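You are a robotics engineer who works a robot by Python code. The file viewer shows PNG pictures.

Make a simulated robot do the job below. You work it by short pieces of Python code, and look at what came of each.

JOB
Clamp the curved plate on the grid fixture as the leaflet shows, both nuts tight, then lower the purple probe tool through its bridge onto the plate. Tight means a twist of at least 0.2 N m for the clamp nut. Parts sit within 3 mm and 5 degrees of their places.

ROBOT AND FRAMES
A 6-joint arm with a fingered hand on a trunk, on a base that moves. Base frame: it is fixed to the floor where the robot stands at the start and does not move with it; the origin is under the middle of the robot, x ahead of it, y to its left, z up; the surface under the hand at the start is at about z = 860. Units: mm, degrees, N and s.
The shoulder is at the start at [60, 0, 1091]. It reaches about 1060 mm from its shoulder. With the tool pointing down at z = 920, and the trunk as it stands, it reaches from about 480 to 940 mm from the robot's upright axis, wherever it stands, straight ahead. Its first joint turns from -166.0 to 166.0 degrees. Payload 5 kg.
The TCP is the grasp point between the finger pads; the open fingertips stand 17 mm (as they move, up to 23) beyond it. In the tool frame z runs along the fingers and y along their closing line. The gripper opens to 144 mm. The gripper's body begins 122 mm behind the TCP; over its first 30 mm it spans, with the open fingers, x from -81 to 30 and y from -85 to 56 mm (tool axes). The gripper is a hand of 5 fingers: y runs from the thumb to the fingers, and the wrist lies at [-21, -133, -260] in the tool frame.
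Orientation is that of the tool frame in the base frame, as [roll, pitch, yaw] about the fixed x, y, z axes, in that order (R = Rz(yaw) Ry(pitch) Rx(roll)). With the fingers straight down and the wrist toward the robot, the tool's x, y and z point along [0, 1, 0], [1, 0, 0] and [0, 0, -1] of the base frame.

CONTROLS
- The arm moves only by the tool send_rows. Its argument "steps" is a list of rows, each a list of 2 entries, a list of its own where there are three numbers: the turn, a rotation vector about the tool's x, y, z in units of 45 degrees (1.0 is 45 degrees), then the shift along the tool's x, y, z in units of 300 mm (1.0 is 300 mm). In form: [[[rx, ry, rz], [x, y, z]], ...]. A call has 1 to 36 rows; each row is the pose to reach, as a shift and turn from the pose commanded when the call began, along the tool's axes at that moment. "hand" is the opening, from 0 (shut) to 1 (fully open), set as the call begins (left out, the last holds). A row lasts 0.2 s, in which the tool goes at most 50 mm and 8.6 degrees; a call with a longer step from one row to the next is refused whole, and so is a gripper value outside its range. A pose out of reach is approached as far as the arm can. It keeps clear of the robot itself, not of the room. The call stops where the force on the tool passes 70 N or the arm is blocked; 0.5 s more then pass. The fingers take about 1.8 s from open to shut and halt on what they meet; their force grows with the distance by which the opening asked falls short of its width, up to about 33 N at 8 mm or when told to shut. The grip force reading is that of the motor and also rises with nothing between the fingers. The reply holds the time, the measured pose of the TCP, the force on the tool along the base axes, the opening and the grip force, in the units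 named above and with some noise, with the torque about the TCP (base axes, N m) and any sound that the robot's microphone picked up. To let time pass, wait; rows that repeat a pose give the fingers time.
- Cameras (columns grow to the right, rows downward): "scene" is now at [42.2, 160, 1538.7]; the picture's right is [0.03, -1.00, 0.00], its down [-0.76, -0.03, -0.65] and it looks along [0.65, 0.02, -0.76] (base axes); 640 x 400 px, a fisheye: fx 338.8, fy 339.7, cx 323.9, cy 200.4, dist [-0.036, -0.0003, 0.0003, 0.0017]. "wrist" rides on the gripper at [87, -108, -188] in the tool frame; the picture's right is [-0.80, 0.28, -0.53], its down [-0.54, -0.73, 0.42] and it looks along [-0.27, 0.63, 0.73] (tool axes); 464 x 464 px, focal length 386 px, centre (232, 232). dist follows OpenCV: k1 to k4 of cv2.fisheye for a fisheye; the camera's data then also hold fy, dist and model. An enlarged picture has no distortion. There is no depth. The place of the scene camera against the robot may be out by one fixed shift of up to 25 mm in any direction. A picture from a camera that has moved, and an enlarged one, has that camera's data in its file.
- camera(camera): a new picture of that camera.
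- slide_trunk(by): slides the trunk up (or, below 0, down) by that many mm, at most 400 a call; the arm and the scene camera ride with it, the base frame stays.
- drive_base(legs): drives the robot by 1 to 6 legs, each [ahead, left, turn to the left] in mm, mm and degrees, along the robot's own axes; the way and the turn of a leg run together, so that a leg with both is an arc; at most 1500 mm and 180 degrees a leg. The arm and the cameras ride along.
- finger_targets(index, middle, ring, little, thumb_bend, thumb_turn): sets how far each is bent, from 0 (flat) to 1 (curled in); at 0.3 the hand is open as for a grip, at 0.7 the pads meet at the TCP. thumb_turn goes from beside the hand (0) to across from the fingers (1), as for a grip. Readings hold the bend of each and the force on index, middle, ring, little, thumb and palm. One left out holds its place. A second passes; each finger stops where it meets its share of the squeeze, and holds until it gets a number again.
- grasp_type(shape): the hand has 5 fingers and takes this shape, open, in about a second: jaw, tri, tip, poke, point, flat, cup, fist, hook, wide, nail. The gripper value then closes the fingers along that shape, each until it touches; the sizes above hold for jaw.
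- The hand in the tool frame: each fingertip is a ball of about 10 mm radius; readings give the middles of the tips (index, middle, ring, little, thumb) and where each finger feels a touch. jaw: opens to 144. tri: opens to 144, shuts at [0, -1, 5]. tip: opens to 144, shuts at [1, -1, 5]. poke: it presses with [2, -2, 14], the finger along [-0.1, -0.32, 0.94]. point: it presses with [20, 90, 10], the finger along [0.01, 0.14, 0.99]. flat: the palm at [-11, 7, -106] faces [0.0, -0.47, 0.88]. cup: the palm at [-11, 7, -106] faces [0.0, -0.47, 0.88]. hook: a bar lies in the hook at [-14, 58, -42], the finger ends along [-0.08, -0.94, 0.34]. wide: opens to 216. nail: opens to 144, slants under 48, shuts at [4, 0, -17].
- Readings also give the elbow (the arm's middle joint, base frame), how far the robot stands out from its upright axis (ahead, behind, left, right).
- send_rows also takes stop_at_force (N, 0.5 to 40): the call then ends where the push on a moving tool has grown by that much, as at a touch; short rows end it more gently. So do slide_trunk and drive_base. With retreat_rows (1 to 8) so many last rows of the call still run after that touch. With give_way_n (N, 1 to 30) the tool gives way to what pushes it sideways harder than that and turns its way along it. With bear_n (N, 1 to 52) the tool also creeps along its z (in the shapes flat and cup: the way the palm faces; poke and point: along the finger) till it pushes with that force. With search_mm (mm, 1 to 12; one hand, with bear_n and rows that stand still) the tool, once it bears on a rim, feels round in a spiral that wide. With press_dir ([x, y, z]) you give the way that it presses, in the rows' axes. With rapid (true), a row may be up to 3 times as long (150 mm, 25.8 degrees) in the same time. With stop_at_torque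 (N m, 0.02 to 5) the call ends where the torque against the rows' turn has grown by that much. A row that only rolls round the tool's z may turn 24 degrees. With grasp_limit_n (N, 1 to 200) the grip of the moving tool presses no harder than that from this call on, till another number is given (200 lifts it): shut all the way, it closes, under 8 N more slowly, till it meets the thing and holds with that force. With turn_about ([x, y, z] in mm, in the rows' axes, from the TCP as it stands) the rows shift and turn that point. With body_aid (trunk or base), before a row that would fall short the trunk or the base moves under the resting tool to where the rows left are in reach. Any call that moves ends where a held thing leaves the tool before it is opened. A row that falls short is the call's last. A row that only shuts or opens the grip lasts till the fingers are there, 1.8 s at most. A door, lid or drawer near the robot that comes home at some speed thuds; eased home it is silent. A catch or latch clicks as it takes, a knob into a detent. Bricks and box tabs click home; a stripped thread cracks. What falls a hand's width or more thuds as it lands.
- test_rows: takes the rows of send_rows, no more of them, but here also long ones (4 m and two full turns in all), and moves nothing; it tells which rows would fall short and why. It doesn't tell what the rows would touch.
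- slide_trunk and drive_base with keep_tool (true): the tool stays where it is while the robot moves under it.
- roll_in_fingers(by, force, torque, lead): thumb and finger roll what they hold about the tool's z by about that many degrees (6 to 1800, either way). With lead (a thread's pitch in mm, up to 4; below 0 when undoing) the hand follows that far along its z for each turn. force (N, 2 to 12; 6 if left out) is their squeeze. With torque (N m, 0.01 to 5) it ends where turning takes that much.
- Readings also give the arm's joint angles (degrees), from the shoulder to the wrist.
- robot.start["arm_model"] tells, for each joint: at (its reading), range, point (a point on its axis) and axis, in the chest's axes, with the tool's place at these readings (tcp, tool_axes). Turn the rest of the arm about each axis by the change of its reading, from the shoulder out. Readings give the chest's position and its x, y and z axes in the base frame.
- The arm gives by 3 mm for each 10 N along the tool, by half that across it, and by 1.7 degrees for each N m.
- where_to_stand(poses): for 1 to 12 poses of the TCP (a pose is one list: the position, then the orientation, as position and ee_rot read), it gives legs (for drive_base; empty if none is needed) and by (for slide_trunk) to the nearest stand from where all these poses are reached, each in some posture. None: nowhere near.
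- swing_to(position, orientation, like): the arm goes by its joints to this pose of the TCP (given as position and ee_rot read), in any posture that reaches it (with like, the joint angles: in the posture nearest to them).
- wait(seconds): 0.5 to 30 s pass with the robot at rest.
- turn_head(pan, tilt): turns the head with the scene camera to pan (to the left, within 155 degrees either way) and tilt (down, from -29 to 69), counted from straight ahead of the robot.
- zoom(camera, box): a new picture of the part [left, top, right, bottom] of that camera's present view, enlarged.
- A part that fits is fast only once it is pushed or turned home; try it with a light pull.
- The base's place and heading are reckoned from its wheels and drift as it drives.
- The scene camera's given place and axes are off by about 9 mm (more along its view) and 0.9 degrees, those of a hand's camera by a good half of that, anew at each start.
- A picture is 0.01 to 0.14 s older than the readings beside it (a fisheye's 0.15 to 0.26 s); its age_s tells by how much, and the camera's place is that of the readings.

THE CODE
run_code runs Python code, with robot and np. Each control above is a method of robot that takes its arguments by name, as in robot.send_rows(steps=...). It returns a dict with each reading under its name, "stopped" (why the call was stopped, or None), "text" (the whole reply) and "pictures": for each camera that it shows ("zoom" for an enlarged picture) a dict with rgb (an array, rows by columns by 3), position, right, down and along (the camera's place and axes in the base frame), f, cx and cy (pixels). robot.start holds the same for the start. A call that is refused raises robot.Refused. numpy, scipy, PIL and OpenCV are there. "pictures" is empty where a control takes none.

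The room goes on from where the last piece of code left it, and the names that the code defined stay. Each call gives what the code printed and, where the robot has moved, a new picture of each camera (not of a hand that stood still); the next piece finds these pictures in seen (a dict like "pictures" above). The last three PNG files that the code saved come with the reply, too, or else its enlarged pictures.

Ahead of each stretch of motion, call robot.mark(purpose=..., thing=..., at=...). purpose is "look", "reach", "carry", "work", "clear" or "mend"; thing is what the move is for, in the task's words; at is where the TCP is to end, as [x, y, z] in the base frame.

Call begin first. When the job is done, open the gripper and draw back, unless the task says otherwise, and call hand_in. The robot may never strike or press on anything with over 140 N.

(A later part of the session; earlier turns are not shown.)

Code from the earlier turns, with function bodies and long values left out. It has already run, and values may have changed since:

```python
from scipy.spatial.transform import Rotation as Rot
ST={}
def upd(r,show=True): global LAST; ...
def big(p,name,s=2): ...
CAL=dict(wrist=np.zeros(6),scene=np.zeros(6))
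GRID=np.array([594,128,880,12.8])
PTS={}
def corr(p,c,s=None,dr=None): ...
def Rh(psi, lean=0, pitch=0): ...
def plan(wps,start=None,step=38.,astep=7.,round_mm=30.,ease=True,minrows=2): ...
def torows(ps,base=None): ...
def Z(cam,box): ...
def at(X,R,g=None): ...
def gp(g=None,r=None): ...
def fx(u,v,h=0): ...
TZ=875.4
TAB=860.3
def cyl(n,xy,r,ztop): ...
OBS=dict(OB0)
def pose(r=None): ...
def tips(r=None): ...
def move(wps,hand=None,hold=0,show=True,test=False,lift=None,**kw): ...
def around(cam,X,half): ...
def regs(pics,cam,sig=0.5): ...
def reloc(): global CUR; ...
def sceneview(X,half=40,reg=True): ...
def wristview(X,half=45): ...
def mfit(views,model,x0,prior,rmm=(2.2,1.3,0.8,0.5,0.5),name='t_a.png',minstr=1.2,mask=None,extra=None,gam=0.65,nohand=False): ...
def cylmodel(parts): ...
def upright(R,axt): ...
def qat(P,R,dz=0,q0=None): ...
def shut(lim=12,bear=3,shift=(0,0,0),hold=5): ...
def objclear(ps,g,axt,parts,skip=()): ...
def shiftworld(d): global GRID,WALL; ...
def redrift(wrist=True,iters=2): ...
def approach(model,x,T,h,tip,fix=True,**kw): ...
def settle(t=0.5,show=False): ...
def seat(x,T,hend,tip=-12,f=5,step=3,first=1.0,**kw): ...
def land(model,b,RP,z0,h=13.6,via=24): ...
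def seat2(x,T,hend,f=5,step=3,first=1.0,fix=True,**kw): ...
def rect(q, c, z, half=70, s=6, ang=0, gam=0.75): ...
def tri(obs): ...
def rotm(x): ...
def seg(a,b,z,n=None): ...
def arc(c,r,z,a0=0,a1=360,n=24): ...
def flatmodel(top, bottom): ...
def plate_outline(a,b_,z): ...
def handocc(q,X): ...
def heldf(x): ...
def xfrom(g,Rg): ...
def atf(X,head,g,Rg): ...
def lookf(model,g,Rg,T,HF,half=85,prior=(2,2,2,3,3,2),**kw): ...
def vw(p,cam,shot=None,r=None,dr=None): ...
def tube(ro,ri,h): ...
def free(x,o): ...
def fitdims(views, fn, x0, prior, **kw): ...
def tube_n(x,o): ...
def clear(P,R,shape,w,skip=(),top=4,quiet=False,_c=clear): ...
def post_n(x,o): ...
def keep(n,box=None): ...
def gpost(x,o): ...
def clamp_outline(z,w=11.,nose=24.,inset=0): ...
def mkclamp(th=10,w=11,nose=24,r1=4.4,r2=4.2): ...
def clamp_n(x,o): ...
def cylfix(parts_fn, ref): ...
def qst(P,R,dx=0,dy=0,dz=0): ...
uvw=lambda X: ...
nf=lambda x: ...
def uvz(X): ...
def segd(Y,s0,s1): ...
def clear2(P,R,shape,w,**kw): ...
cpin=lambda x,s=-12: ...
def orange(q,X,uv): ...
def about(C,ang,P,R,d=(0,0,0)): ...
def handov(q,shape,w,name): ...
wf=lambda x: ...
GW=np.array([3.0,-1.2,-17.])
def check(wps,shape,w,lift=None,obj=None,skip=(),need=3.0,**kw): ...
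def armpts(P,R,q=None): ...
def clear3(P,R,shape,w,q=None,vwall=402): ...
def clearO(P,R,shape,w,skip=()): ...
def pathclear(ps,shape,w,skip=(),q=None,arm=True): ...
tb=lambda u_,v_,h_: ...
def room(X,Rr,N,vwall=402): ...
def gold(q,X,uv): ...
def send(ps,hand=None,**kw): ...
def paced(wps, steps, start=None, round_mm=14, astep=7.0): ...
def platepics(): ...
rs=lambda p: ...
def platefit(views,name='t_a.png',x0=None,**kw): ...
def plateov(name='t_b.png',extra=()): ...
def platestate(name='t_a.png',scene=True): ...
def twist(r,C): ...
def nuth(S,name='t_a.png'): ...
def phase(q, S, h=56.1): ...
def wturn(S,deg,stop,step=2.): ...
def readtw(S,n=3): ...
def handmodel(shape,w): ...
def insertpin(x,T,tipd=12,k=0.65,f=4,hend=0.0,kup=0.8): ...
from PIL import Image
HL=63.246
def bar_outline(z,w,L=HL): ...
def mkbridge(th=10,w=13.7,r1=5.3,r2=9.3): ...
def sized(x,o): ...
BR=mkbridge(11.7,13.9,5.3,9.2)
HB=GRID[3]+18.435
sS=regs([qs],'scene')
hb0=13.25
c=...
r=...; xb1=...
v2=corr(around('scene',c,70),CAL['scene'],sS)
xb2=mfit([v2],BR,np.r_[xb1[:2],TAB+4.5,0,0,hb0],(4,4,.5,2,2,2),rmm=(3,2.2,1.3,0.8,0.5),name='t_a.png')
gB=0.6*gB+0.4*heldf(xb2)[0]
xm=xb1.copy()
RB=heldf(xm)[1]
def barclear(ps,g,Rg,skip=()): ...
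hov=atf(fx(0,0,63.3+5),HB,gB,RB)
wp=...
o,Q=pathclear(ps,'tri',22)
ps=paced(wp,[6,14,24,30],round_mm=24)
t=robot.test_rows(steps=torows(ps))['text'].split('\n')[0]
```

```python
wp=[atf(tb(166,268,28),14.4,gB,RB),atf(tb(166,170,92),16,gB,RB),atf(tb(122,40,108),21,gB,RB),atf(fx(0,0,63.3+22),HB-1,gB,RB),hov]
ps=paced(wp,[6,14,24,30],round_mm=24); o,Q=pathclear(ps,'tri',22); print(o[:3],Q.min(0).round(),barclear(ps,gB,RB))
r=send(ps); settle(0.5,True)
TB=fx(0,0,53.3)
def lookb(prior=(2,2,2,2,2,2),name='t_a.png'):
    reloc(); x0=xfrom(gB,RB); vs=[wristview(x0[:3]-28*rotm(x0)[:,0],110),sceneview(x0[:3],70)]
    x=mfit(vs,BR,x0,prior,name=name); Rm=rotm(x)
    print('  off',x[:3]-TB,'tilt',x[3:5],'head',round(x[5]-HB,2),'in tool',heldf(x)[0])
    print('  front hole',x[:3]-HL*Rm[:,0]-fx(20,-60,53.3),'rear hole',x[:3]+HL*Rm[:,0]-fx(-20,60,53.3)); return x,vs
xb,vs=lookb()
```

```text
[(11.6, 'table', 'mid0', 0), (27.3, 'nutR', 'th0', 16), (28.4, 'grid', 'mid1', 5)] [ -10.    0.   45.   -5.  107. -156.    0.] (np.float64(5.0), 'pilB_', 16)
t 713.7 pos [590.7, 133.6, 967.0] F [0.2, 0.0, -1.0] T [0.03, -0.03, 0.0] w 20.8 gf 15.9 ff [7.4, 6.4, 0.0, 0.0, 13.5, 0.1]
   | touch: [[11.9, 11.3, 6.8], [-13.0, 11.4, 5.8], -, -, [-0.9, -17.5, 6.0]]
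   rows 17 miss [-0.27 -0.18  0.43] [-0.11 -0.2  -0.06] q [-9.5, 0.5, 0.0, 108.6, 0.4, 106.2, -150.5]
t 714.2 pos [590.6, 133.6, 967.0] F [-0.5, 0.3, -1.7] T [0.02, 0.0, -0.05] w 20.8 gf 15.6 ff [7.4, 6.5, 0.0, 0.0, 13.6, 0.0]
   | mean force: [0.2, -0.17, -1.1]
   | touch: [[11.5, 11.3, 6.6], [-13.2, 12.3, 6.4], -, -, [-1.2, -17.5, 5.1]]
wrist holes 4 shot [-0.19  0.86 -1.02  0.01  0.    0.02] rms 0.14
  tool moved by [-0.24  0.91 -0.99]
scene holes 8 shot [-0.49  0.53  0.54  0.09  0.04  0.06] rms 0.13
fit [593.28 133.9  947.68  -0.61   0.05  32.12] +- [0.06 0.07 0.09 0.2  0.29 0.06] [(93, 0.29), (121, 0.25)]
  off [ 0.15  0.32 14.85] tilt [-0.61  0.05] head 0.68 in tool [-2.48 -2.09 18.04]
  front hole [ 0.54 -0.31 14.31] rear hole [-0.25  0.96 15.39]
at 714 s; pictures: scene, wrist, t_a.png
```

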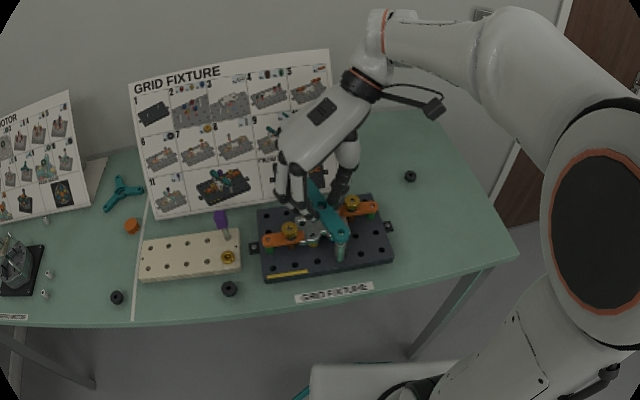

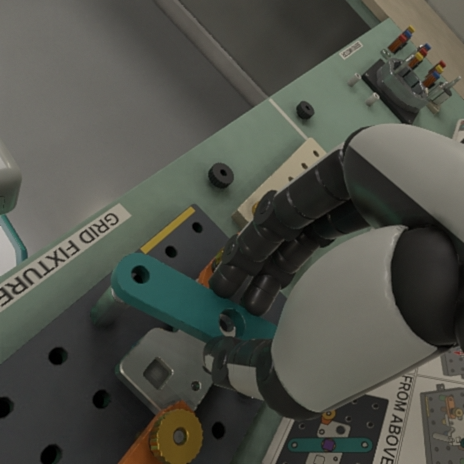

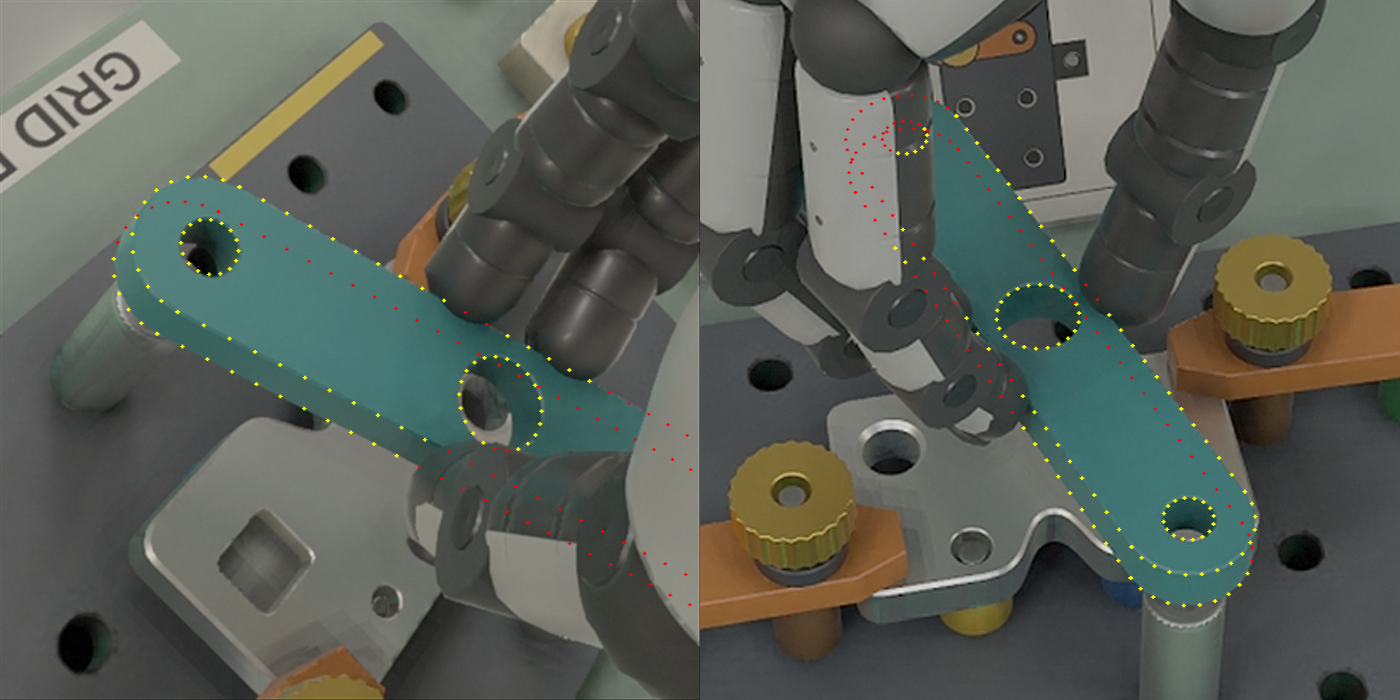

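```python
gB,RB=heldf(xb)
xy=xb[:2]+0.6*(TB[:2]-xb[:2]); hd=HB+0.05
r=move([atf(np.r_[xy,TB[2]+12],hd,gB,RB),atf(np.r_[xy,TB[2]-1.2],hd,gB,RB)],step=2.2,astep=0.6,round_mm=0.3,stop_at_force=3)
settle(0.5,True); xb,vs=lookb()
```

```text
t 716.4 pos [591.1, 132.4, 950.2] F [0.4, -0.3, -0.4] T [-0.01, 0.0, 0.0] w 21.0 gf 15.8 ff [7.8, 6.5, 0.0, 0.0, 14.8, 0.0]
   | touch: [[11.7, 11.1, 7.0], [-12.2, 12.1, 6.5], -, -, [-0.8, -15.8, 5.9]]
   rows 10 miss [ 0.22 -1.01  0.21] [-0.08 -0.08  0.04] q [-9.4, 1.4, 0.0, 109.9, 1.7, 104.0, -150.0]
t 716.9 pos [591.0, 132.5, 950.2] F [0.6, -0.5, -0.7] T [-0.03, 0.02, 0.02] w 21.0 gf 16.3 ff [7.9, 6.4, 0.0, 0.0, 14.8, 0.0]
   | mean force: [0.49, -0.19, -0.27]
   | touch: [[12.0, 10.8, 7.2], [-12.2, 12.2, 5.6], -, -, [0.5, -16.3, 5.9]]
wrist holes 3 shot [-0.32  0.5   0.27  0.07  0.04  0.02] rms 0.15
  tool moved by [-0.5   0.73  0.43]
scene holes 7 shot [-0.58  0.62  0.61  0.09  0.05  0.05] rms 0.175
fit [592.77 133.57 931.41   0.01   0.12  31.54] +- [0.06 0.07 0.09 0.19 0.29 0.06] [(92, 0.25), (121, 0.25)]
  off [-0.37 -0.02 -1.43] tilt [0.01 0.12] head 0.09 in tool [-2.61 -1.47 19.02]
  front hole [-0.32 -0.1  -1.35] rear hole [-0.42  0.07 -1.51]
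at 717 s; pictures: scene, wrist, t_a.png
```

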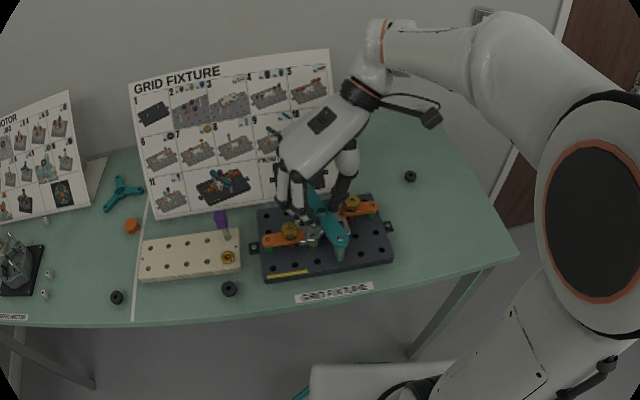

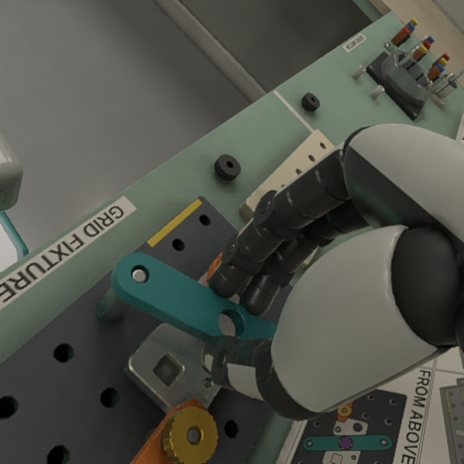

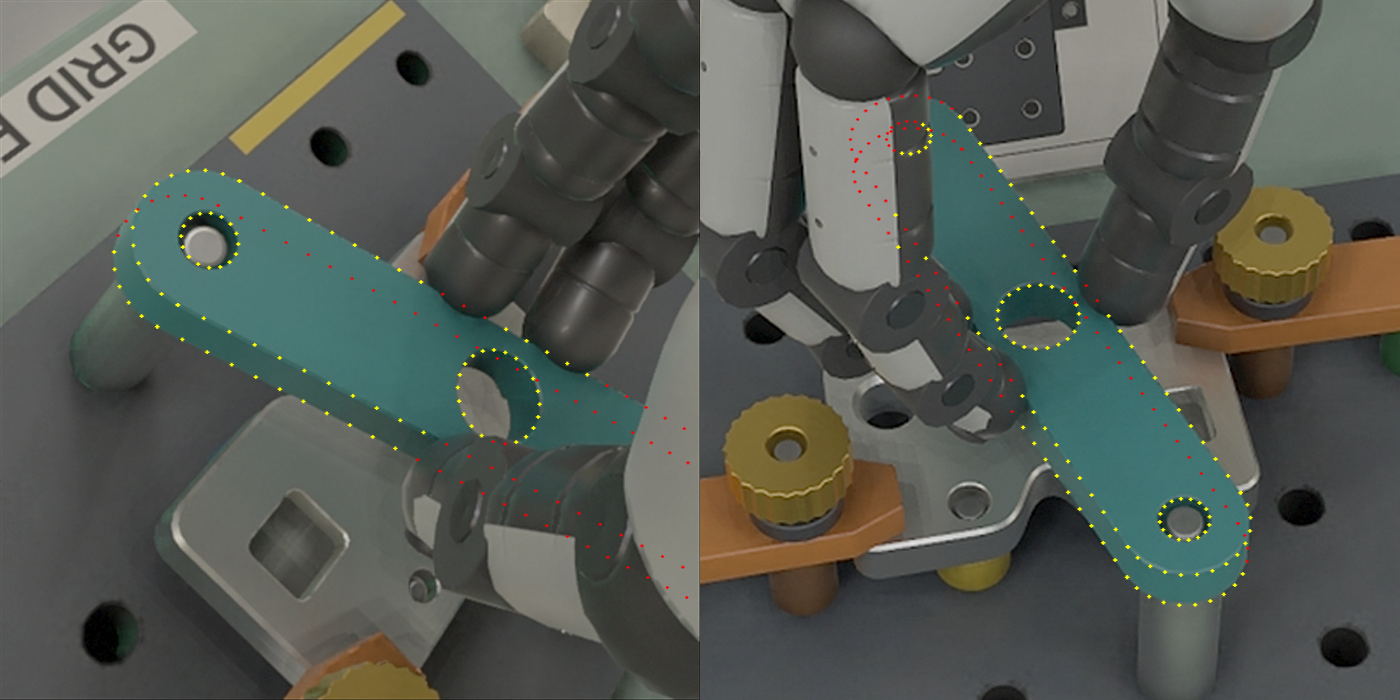

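```python
for k,s_ in enumerate(np.linspace(-63,63,10)): cyl('bridge'+'_'*k,fx(0,0)+s_*np.array([np.cos(np.radians(HB)),np.sin(np.radians(HB)),0]),14.5,GRID[2]+64)
P,R=pose()
robot.mark(purpose='clear',thing='bridge',at=[float(P[0]),float(P[1]),float(P[2]+50)])
r=move([],lift=[0,0.5,4,16,34,50],hand=0.25)
a=Z('scene',[255,175,395,285]); big(a,'t_a.png',2)
```

```text
t 719.4 pos [589.8, 132.4, 1001.7] F [0.3, -0.7, -0.7] T [0.01, 0.0, -0.02] w 34.2 gf 0.0 ff [0.1, 0.0, 0.1, 0.0, 0.1, 0.0]
   rows 6 miss [-0.32 -0.64  0.59] [-0.03 -0.08 -0.  ] q [-9.3, -0.6, 0.0, 104.8, -2.4, 112.1, -150.2]
at 719 s; pictures: scene, wrist, t_a.png
```

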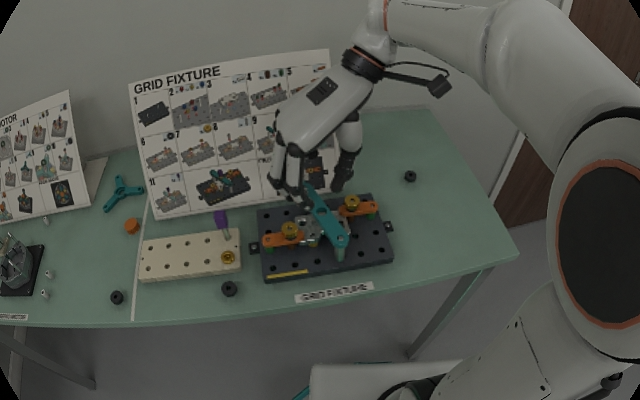

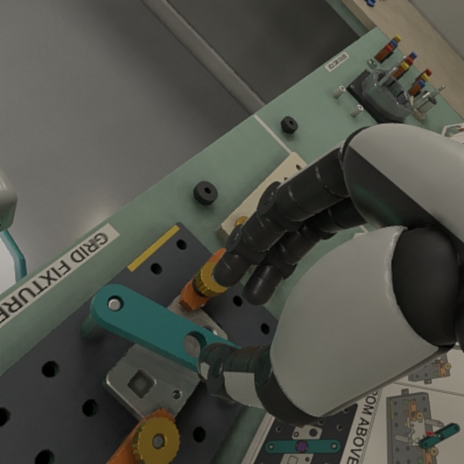

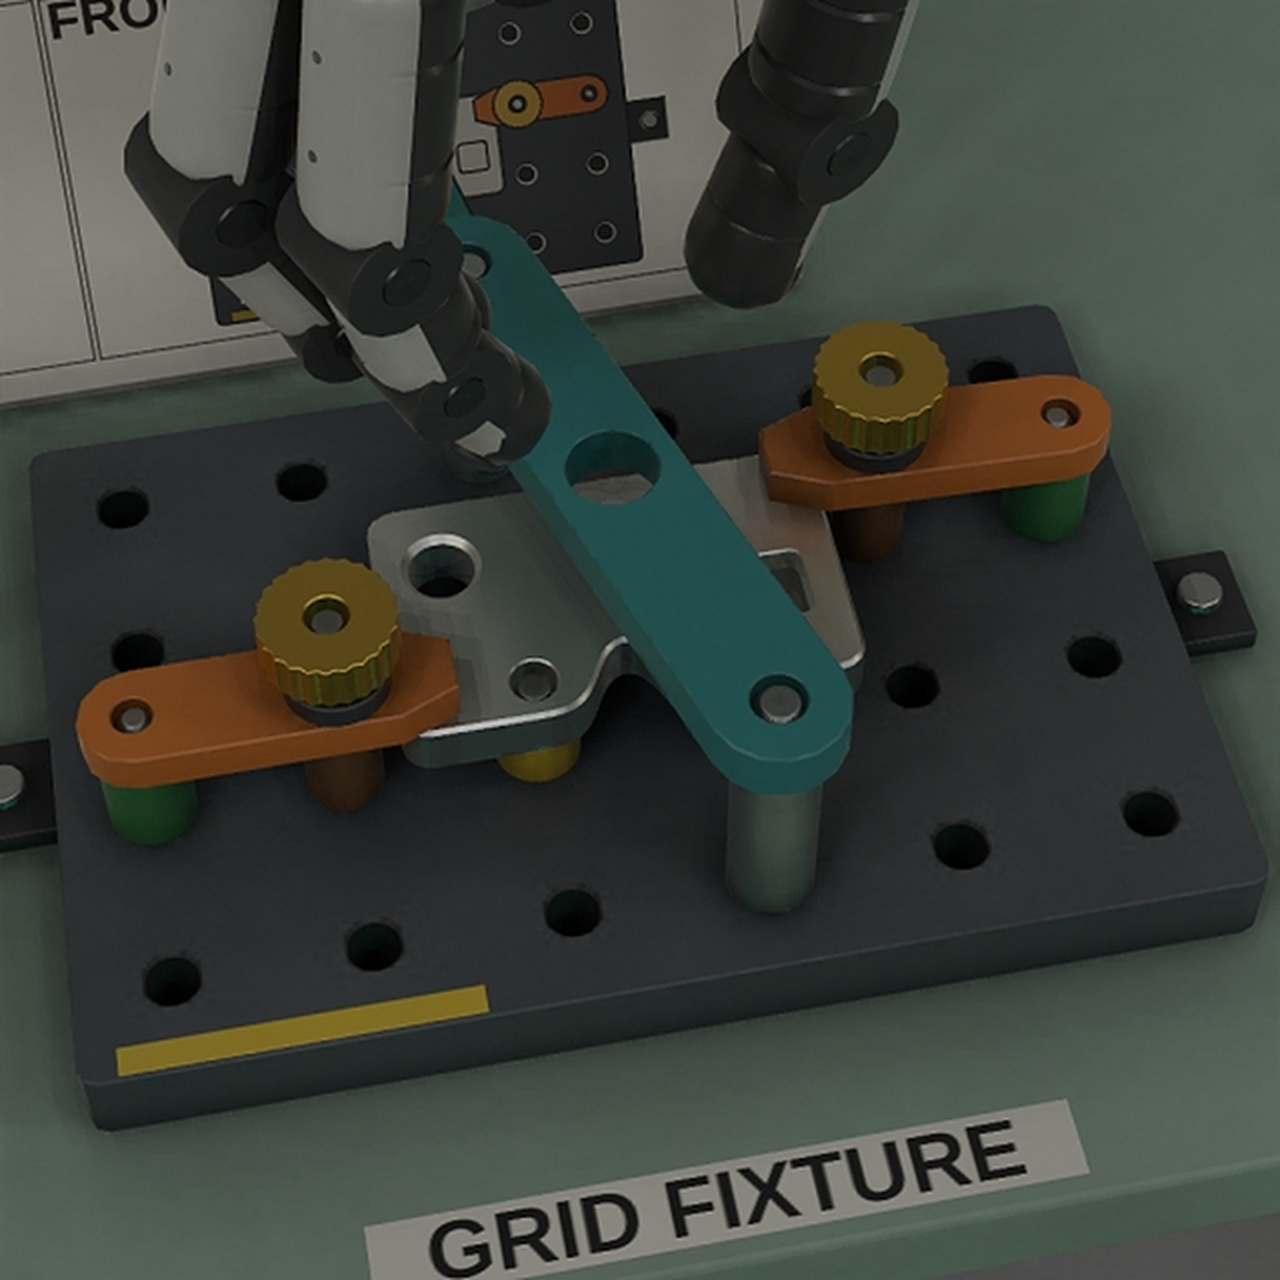

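```python
qs=around('scene',fx(0,0),62); sS=regs([qs],'scene')
c=np.r_[PTS['bush'][:2],TZ]; print(c,OBS['probe'],OBS['bush'])
q=corr(around('scene',c+[22,5,25],42),CAL['scene'],sS); q['cam']='scene'; ST['s4_tray']=q
im=(255*(q['rgb']/255.)**0.7).astype(np.uint8); Image.fromarray(im).resize((1280,1280),Image.BICUBIC).save('t_a.png')
a=Z('scene',[145,165,195,215]); big(a,'t_b.png',2)
a=Z('scene',[295,105,335,145]); big(a,'t_c.png',2)
```

```text
scene holes 7 shot [-0.49  0.62  0.46  0.09  0.04  0.05] rms 0.145
[529.54 304.57 875.4 ] (array([575.12, 315.15]), 12, 941.4) (array([529.01, 304.74]), 12, 884.4)
at 719 s; pictures: t_a.png, t_b.png, t_c.png
```

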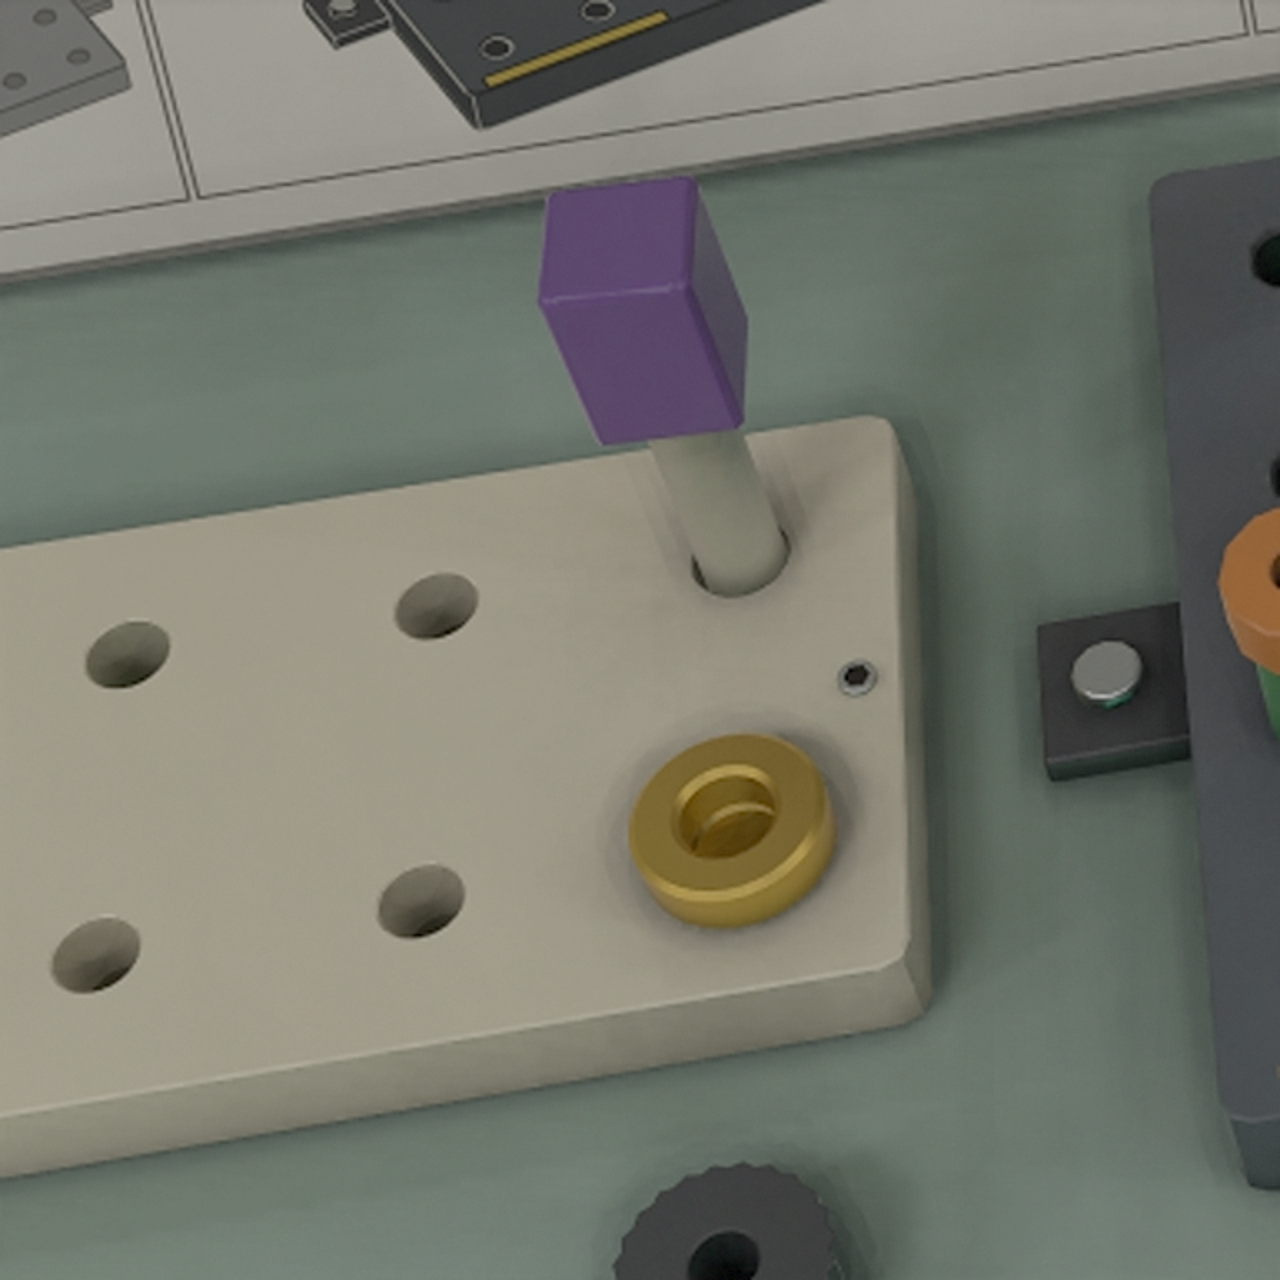

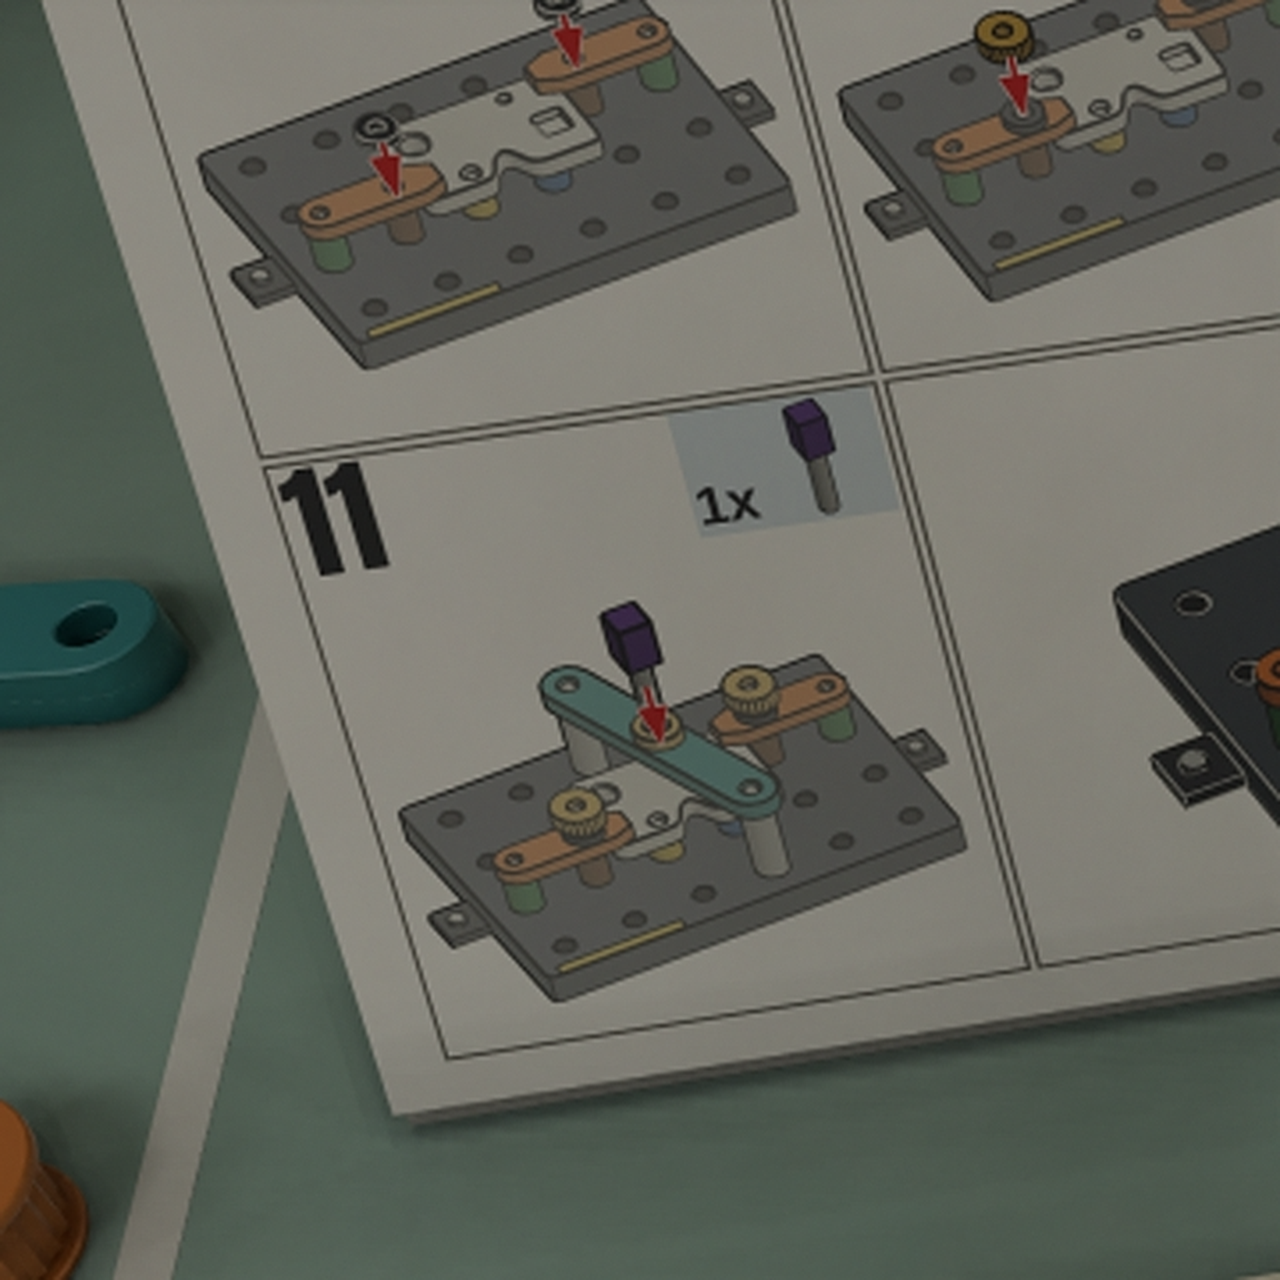

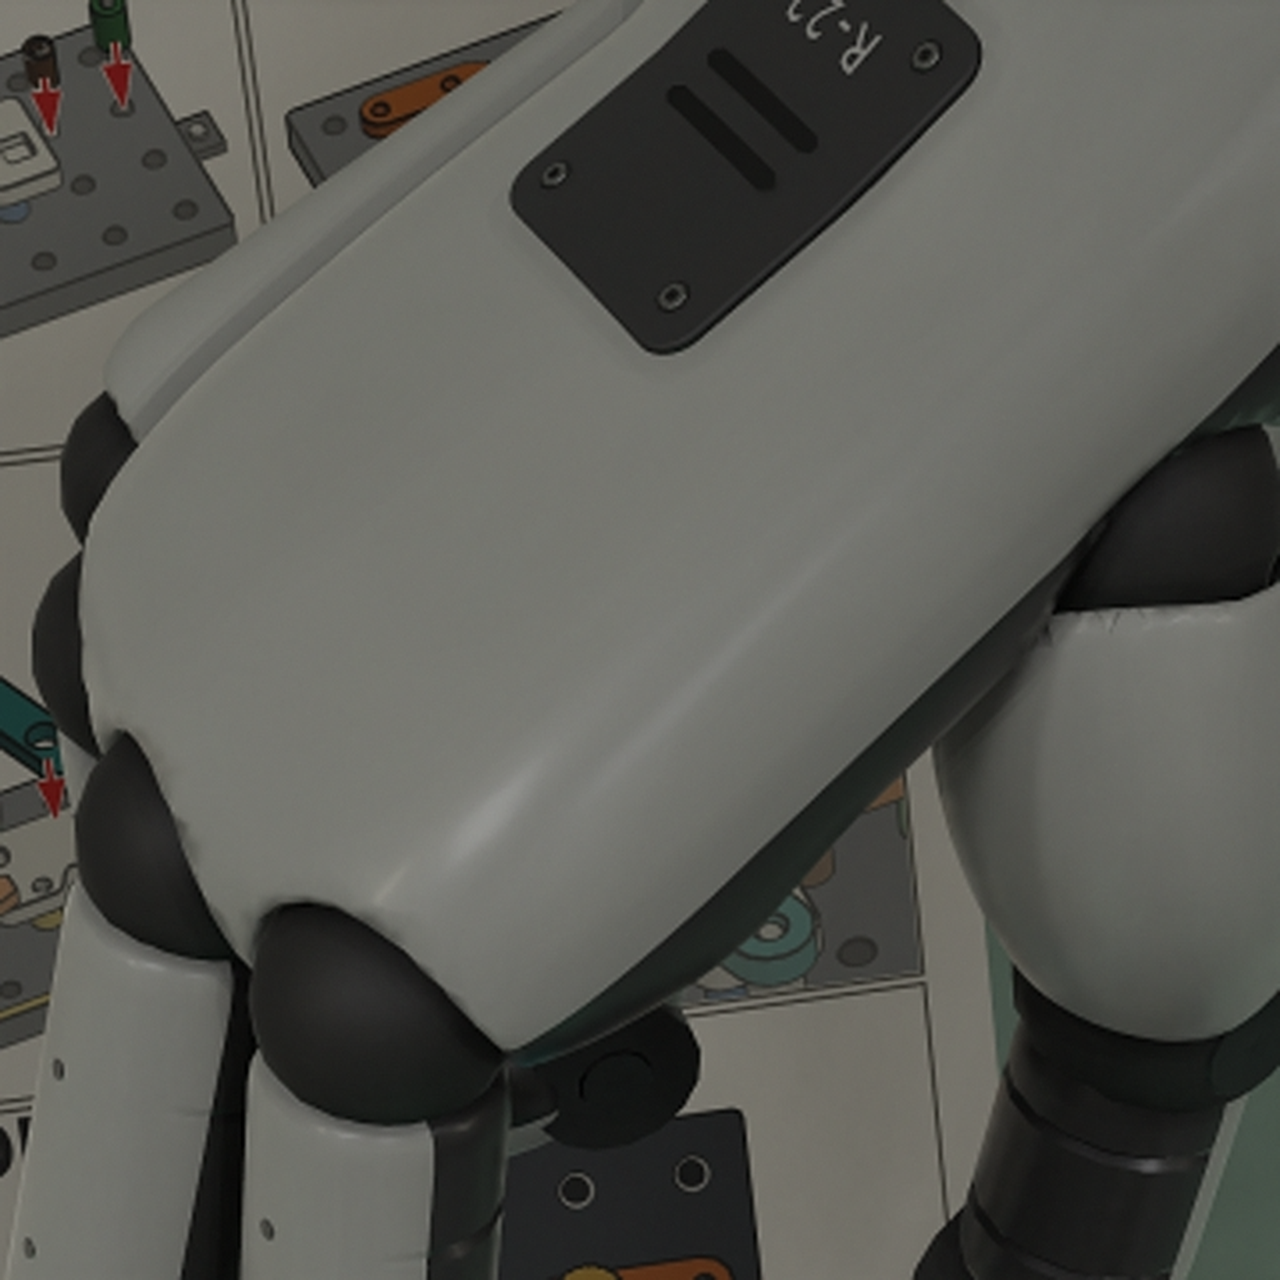

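```python
fb=lambda x:[(x[5],0,x[6],True,True,True),(x[7],x[6]-0.5,x[6],True,False,False)]
mb=cylfix(fb,fb([0,0,0,0,0,12.5,8,6.5])); mb.vis=lambda x,o,X: np.ones(len(X),bool)
xs=mfit([ST['s4_tray']],mb,np.r_[c,0,0,12.5,8,6.5],(3,3,.2,.1,.1,2,2,1.5),name='t_a.png',nohand=True)
def boxedges(a,h0,h1,rs,hs0,o_local):
    # square head a x a from h0 to h1 on a round shank; only edges that face the camera
    s=a/2; E=[]; cs=[(s,-s),(s,s),(-s,s),(-s,-s)]
    for k in range(4):
        p,q_=np.array(cs[k]),np.array(cs[(k+1)%4]); pi,qi=p+(q_-p)*0.12,q_+(p-q_)*0.12
        E.append(seg(pi,qi,h1-0.2,7)); E.append(seg(pi,qi,h0+0.1,7))
        z=np.linspace(h0+2,h1-2,10); E.append((np.c_[np.tile(p*(1-0.35/s),(10,1)),z],np.tile([0,0,1.],(10,1))))
    return E
def probemodel(a=None,h0=None,h1=None,rs=None,hs0=None,tipv=False):
    # x = reference (3), tilts, heading [, a, h0, h1, rs]
    def m(x,o):
        A_,H0,H1,RS=(x[6:10] if a is None else (a,h0,h1,rs)); R=rotm(x); E=boxedges(A_,H0,H1,RS,hs0,None)
        X=np.concatenate([e for e,_ in E]); T_=np.concatenate([e for _,e in E]); X=x[:3]+X@R.T; T_=T_@R.T
        ax=R[:,2]; d=o-x[:3]; n=np.cross(ax,d); n/=np.linalg.norm(n); z=np.linspace(hs0+1,H0-1,14)[:,None]
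        S=[x[:3]+ax*z+n*RS,x[:3]+ax*z-n*RS]
        return np.concatenate([X]+S),np.concatenate([T_,np.tile(ax,(28,1))])
    def vis(x,o,X):
        A_,H0,H1,RS=(x[6:10] if a is None else (a,h0,h1,rs)); R=rotm(x); d=o-X; d/=np.linalg.norm(d,axis=1)[:,None]
        S=(X[:,None]+d[:,None]*np.arange(1.2,45,0.6)[None,:,None]-x[:3])@R
        return ~((abs(S[...,0])<A_/2-0.55)&(abs(S[...,1])<A_/2-0.55)&(S[...,2]>H0+0.2)&(S[...,2]<H1-0.4)).any(1)
    m.vis=vis; return m
cp=np.r_[OBS['probe'][0],TZ]
xp=mfit([ST['s4_tray']],probemodel(hs0=1),np.r_[cp,0,0,13,18,36,66,5.5],(3,3,.2,1.5,1.5,5,2,6,6,1),rmm=(5,4,3,2.2,1.3,0.8,0.5),name='t_b.png',nohand=True)
```

```text
fit [529.7  304.62 875.4   -0.01  -0.    12.84   7.56   6.32] +- [0.16 0.1  0.2  0.1  0.1  0.04 0.18 0.05] [(110, 0.17)]
fit [578.16 316.04 875.41  -0.98  -0.91  12.68  19.58  40.63  72.55   5.95] +- [2.02 1.13 0.2  0.61 0.35 0.34 0.14 2.83 2.71 0.08] [(90, 0.26)]
at 719 s; pictures: t_a.png, t_b.png
```

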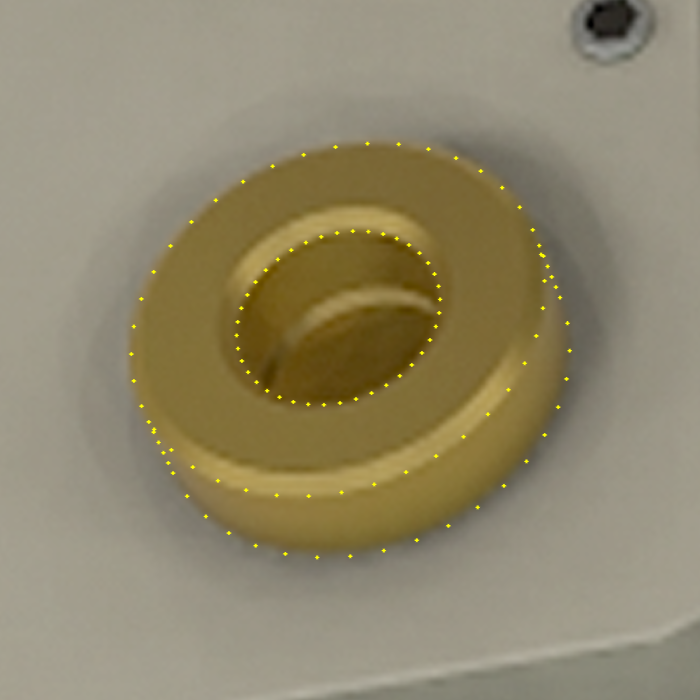

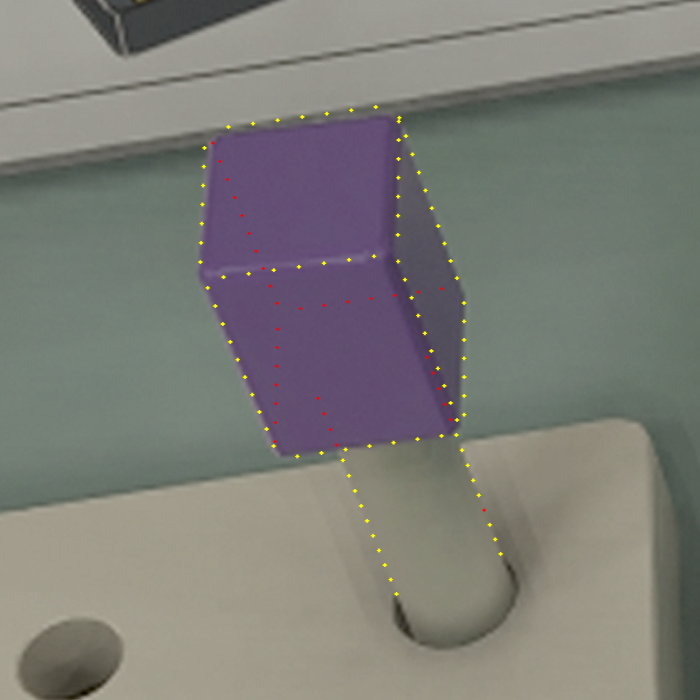

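```python
PTS['bush']=np.r_[xs[:2],TZ]; cyl('bush',PTS['bush'],13,TZ+8)
# the probe's hole
def ringm(r_): 
    def m(x,o):
        X,T_=arc((0,0),r_,0,100,290,26); return X+x[:3],T_
    return m
xh=mfit([ST['s4_tray']],ringm(6.5),np.r_[575.5,315,TZ],(3,3,.1),rmm=(3,2,1.3,.8,.5),name='t_a.png',nohand=True); print(xh-PTS['bush'],uvw(xh)-uvw(PTS['bush']))
PTS['probe']=xh.copy(); cyl('probe',xh,14,TZ+71)
print([ (n,np.round(uvw(v_[0])),v_[1],round(v_[2]-GRID[2],1)) for n,v_ in OBS.items() if n.startswith(('clampL','gL','knutL'))])
for psi in range(-125,-14,10):
    o=[]
    for ln in (0,5,10):
        p_=at(np.r_[PTS['bush'][:2],TZ+9.3],Rh(psi,ln,2.5),GW); o.append(clearO(*p_,'nail',36,('bush','tray')))
    print(psi,o,qst(*p_),qst(*p_,-100,200,0))
```

```text
fit [575.85 315.17 875.4 ] +- [0.12 0.11 0.1 ] [(26, 0.25)]
[46.15 10.54  0.  ] [ 0.12 47.34]
[('gL', array([-100.,  -20.]), 9, np.float64(25.6)), ('gL_', array([-100.,  -20.]), 3.6, np.float64(33.0)), ('clampL', array([-45., -20.]), 11, np.float64(35.2)), ('clampL_', array([-60., -20.]), 11, np.float64(35.2)), ('clampL__', array([-75., -20.]), 11, np.float64(35.2)), ('clampL___', array([-90., -20.]), 11, np.float64(35.2)), ('clampL____', array([-100.,  -20.]), 11, np.float64(35.2)), ('knutL', array([-420.,  -81.]), 15, np.float64(-4.2))]
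-125 [(6.4, 'probe', 'th0'), (3.0, 'probe', 'th2'), (-1.1, 'probe', 'th2')] [ -53.   26.   88.  -43.  134. -172.  340.] [ -32.   16.  102.  -53.  127. -172.  418.]
-115 [(12.3, 'probe', 'th0'), (10.2, 'probe', 'th2'), (5.8, 'probe', 'th2')] [ -56.   25.   90.  -48.  134. -172.  377.] [ -35.   13.  106.  -55.  124. -172.  441.]
-105 [(17.2, 'probe', 'th0'), (15.2, 'clampL', 'idx1'), (12.0, 'clampL', 'idx1')] [ -59.   23.   92.  -52.  133. -172.  408.] [ -37.   10.  110.  -58.  120. -172.  462.]
-95 [(6.5, 'clampL', 'idx1'), (3.7, 'clampL', 'idx1'), (1.0, 'clampL', 'idx1')] [ -61.   21.   95.  -55.  130. -172.  433.] [ -39.    7.  114.  -60.  115. -172.  480.]
-85 [(-3.5, 'clampL', 'idx1'), (-5.4, 'clampL', 'idx1'), (-7.1, 'clampL', 'idx1')] [ -64.   18.   99.  -57.  126. -172.  455.] [ -41.    3.  119.  -61.  110. -172.  498.]
-75 [(-7.2, 'clampL', 'idx1'), (-7.1, 'clampL', 'idx1'), (-6.6, 'clampL', 'idx1')] [ -66.   15.  103.  -59.  122. -172.  474.] [ -42.   -2.  124.  -63.  104. -172.  517.]
-65 [(-2.3, 'clampL', 'idx1'), (-0.2, 'clampL', 'idx1'), (2.1, 'clampL', 'idx1')] [ -68.   12.  108.  -61.  116. -172.  491.] [ -43.   -7.  129.  -65.   98. -172.  536.]
-55 [(8.1, 'clampL', 'idx1'), (10.0, 'clampL', 'mid1'), (7.8, 'probe', 'palm0')] [-65.  18. 102. -64. 110.  89.   0.] [-41.   3. 121. -66.  89.  83.   0.]
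-45 [(6.3, 'clampL', 'ring1'), (7.3, 'clampL', 'ring1'), (6.0, 'probe', 'palm0')] [-67.  15. 106. -65. 103.  87.   0.] [-41.  -1. 125. -67.  82.  80.   0.]
-35 [(1.1, 'clampL', 'ring1'), (3.8, 'clampL', 'ring1'), (0.4, 'probe', 'idx2')] [-68.  11. 111. -66.  96.  84.   0.] [-41.  -5. 130. -68.  75.  77.   0.]
-25 [(1.7, 'clampL', 'ring1'), (-2.2, 'probe', 'idx2'), (-6.5, 'probe', 'idx2')] [-69.   8. 115. -67.  89.  82.   0.] [-40.  -9. 133. -68.  66.  73.   0.]
-15 [(-4.0, 'probe', 'idx2'), (-7.5, 'probe', 'idx2'), (-10.9, 'probe', 'idx2')] [-69.   4. 119. -67.  81.  79.   0.] [-39. -13. 137. -67.  58.  67.   0.]
at 719 s; pictures: t_a.png
```

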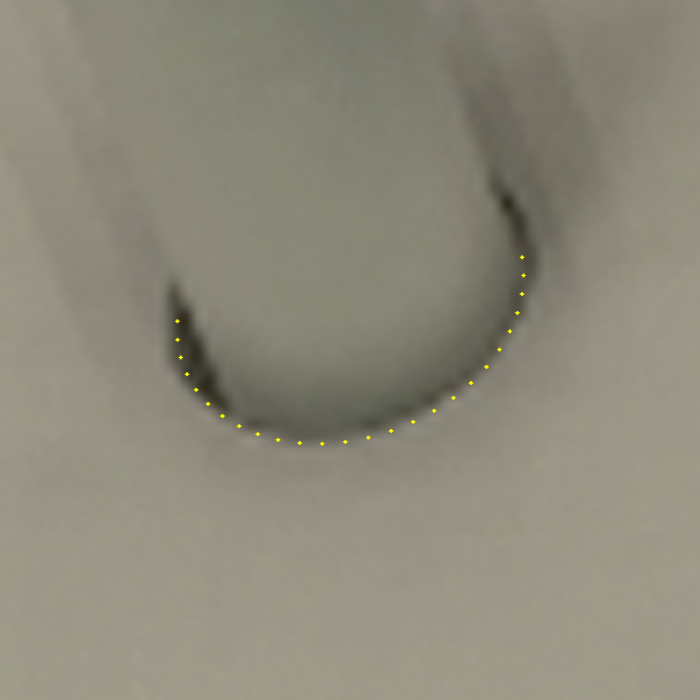

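```python
G=np.array(GW,float); PSB=-104
bk=at(np.r_[PTS['bush'][:2],TZ+9.5],Rh(PSB,0,2.5),G); bh=(bk[0]+[0,0,18],bk[1])
wz=lambda u_,v_,z_,psi: at(np.r_[fx(u_,v_)[:2],z_],Rh(psi,0,2.5),G)
wp=[wz(-45,30,1005,55),wz(-110,25,990,-15),wz(-170,-15,975,-80),wz(-181,-26,950,PSB+1),bh]
ps=plan(wp,step=8,astep=1.5,round_mm=30); o,Q=pathclear(ps,'nail',38,skip=('bush','tray')); print(o[:6],len(ps)); print(Q.min(0).round(),Q.max(0).round(),Q[-1].round())
print(pathclear(ps[:45],'nail',140,arm=False)[:3])
ps=plan(wp,step=42,astep=8.2,round_mm=30); print(len(ps)); print(robot.test_rows(steps=torows(ps[:36]))['text'])
```

```text
[(17.8, 'probe', 'th0', 156), (47.4, 'bridge', 'th0', 47), (48.0, 'nutL', 'th0', 69), (59.2, 'table', 'mid1', 156), (84.7, 'grid', 'cam0', 156), (98.7, 'gridfoot', 'th0', 156)] 157
[ -63.  -25.   87.  -72.   41. -149.    0.] [ -9.  25. 130.  20. 139. 117.   0.] [-59.  25.  90. -58. 131. 117.   0.]
[(24.8, 'bridge', 'th0', 44), (42.4, 'nutR', 'th0', 21), (67.2, 'grid', 'idx0', 44)]
31
would fall short: row 24, 25, 26, 27, 28, 29, 30, 31 (row 24: joint 6 at its end (1 is at the shoulder); short by 1.0 mm and 129.0 degrees; another posture of the arm reaches the last pose; with body_aid the robot looks for a place from which the rows are in reach)
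fingertips at the last pose, as now bent (base frame): [[532.0, 273.0, 880.0], [508.0, 279.0, 881.0], [496.0, 325.0, 964.0], [480.0, 330.0, 973.0], [534.0, 332.0, 880.0]]
at 719 s; pictures: scene, wrist
```

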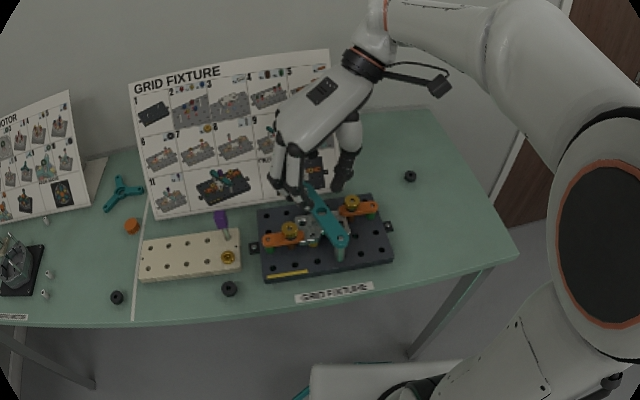

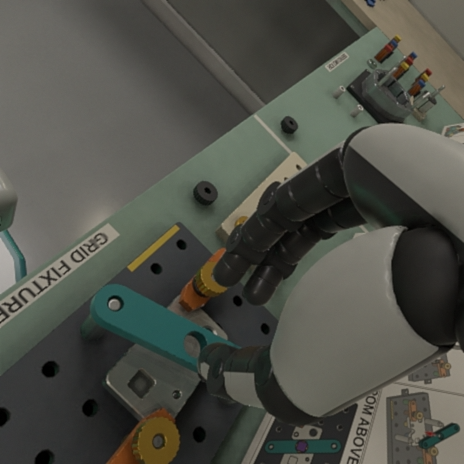

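```python
_torows=torows
def torows(ps,base=None):
    rows=_torows(ps,base) if base is not None else _torows(ps); prev=np.zeros(3); out=[]
    for rv,sh in rows:
        rv=np.array(rv,float); a=np.linalg.norm(rv)
        if a>1e-6:
            alt=rv*(a-8)/a
            if np.linalg.norm(alt-prev)<np.linalg.norm(rv-prev): rv=alt
        prev=rv; out.append([[float(v_) for v_ in rv],[float(v_) for v_ in sh]])
    return out
rows=torows(ps); print(np.round([r_[0] for r_ in rows[20:27]],2)); print(robot.test_rows(steps=rows)['text'])
d=[np.degrees(Rot.from_matrix(a[1].T@b[1]).magnitude()) for a,b in zip(ps[:-1],ps[1:])]; print(max(d), max(np.linalg.norm(np.diff([r_[0] for r_ in rows],axis=0),axis=1))*45)
```

```text
[[-0.07 -0.11  3.61]
 [-0.07 -0.11  3.79]
 [-0.07 -0.11  3.97]
 [-0.06 -0.11  4.15]
 [-0.06 -0.11  4.33]
 [-0.06 -0.11  4.51]
 [-0.05 -0.1   4.68]]
every row is in reach
fingertips at the last pose, as now bent (base frame): [[532.0, 273.0, 880.0], [508.0, 279.0, 881.0], [496.0, 325.0, 964.0], [480.0, 330.0, 973.0], [534.0, 332.0, 880.0]]
8.065885898378188 8.071591393314128
at 719 s; pictures: scene, wrist
```

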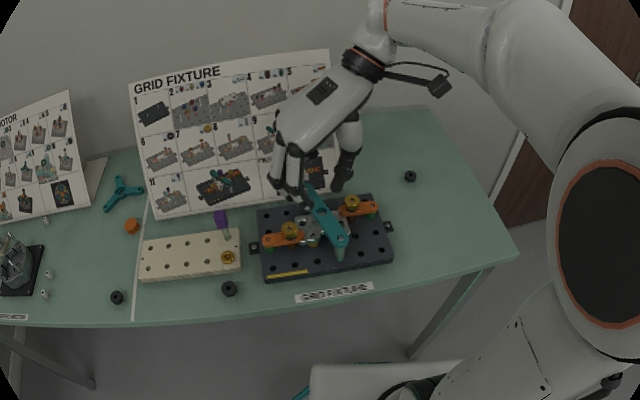

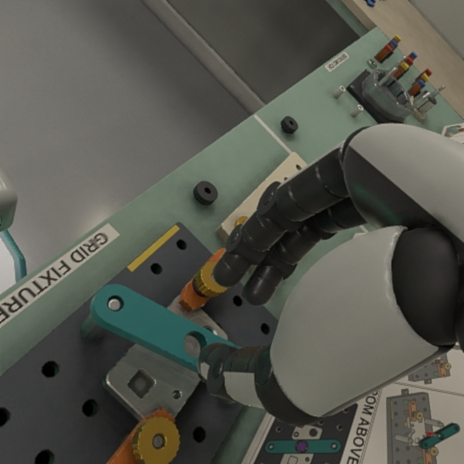

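```python
robot.mark(purpose='reach',thing='bush',at=[float(v_) for v_ in bk[0]])
r=upd(robot.grasp_type(shape='nail')); 
ps=plan(wp,step=40,astep=8.0,round_mm=30); print(len(ps))
r=send(ps,hand=0.26); settle()
reloc(); c=PTS['bush']; vw=wristview(c+[0,0,4],45)
BUSHF=cylmodel([(12.85,0,7.6,True,True,True),(6.35,7.1,7.6,True,False,False)]); BUSHF.vis=lambda x,o,X: np.ones(len(X),bool)
xs2=mfit([vw],BUSHF,np.r_[c,0,0],(3,3,.4,.2,.2),rmm=(3,2.2,1.3,.8,.5),name='t_a.png'); print(xs2[:3]-c, gp(G)-c); print(tips()[[0,4]])
```

```text
t 720.3 pos [589.4, 133.4, 1002.0] F [0.2, 0.0, -0.5] T [-0.07, 0.0, 0.0] w 129.2 gf 0.1 ff [0.0, 0.0, 0.0, 0.0, 0.0, 0.0]
32
t 727.9 pos [526.1, 303.6, 885.0] F [-0.3, 0.4, 0.1] T [-0.01, -0.01, 0.02] w 37.1 gf 0.1 ff [0.1, 0.0, 0.0, 0.1, 0.0, 0.0]
   rows 32 miss [-0.11  0.07 -0.48] [0.05 0.19 0.15] q [-58.8, 24.4, 0.0, 90.1, -58.1, 130.1, 116.4]
wrist holes 0 shot [0. 0. 0. 0. 0. 0.] rms None
  tool moved by [0. 0. 0.]
fit [528.06 302.58 875.02   0.29   0.07] +- [0.17 0.15 0.27 0.17 0.17] [(89, 0.78)]
[-1.64 -2.04 -0.38] [-0.04  0.09 26.71]
[[521.84 275.31 902.24]
 [535.51 333.18 902.25]]
at 728 s; pictures: scene, wrist, t_a.png
```

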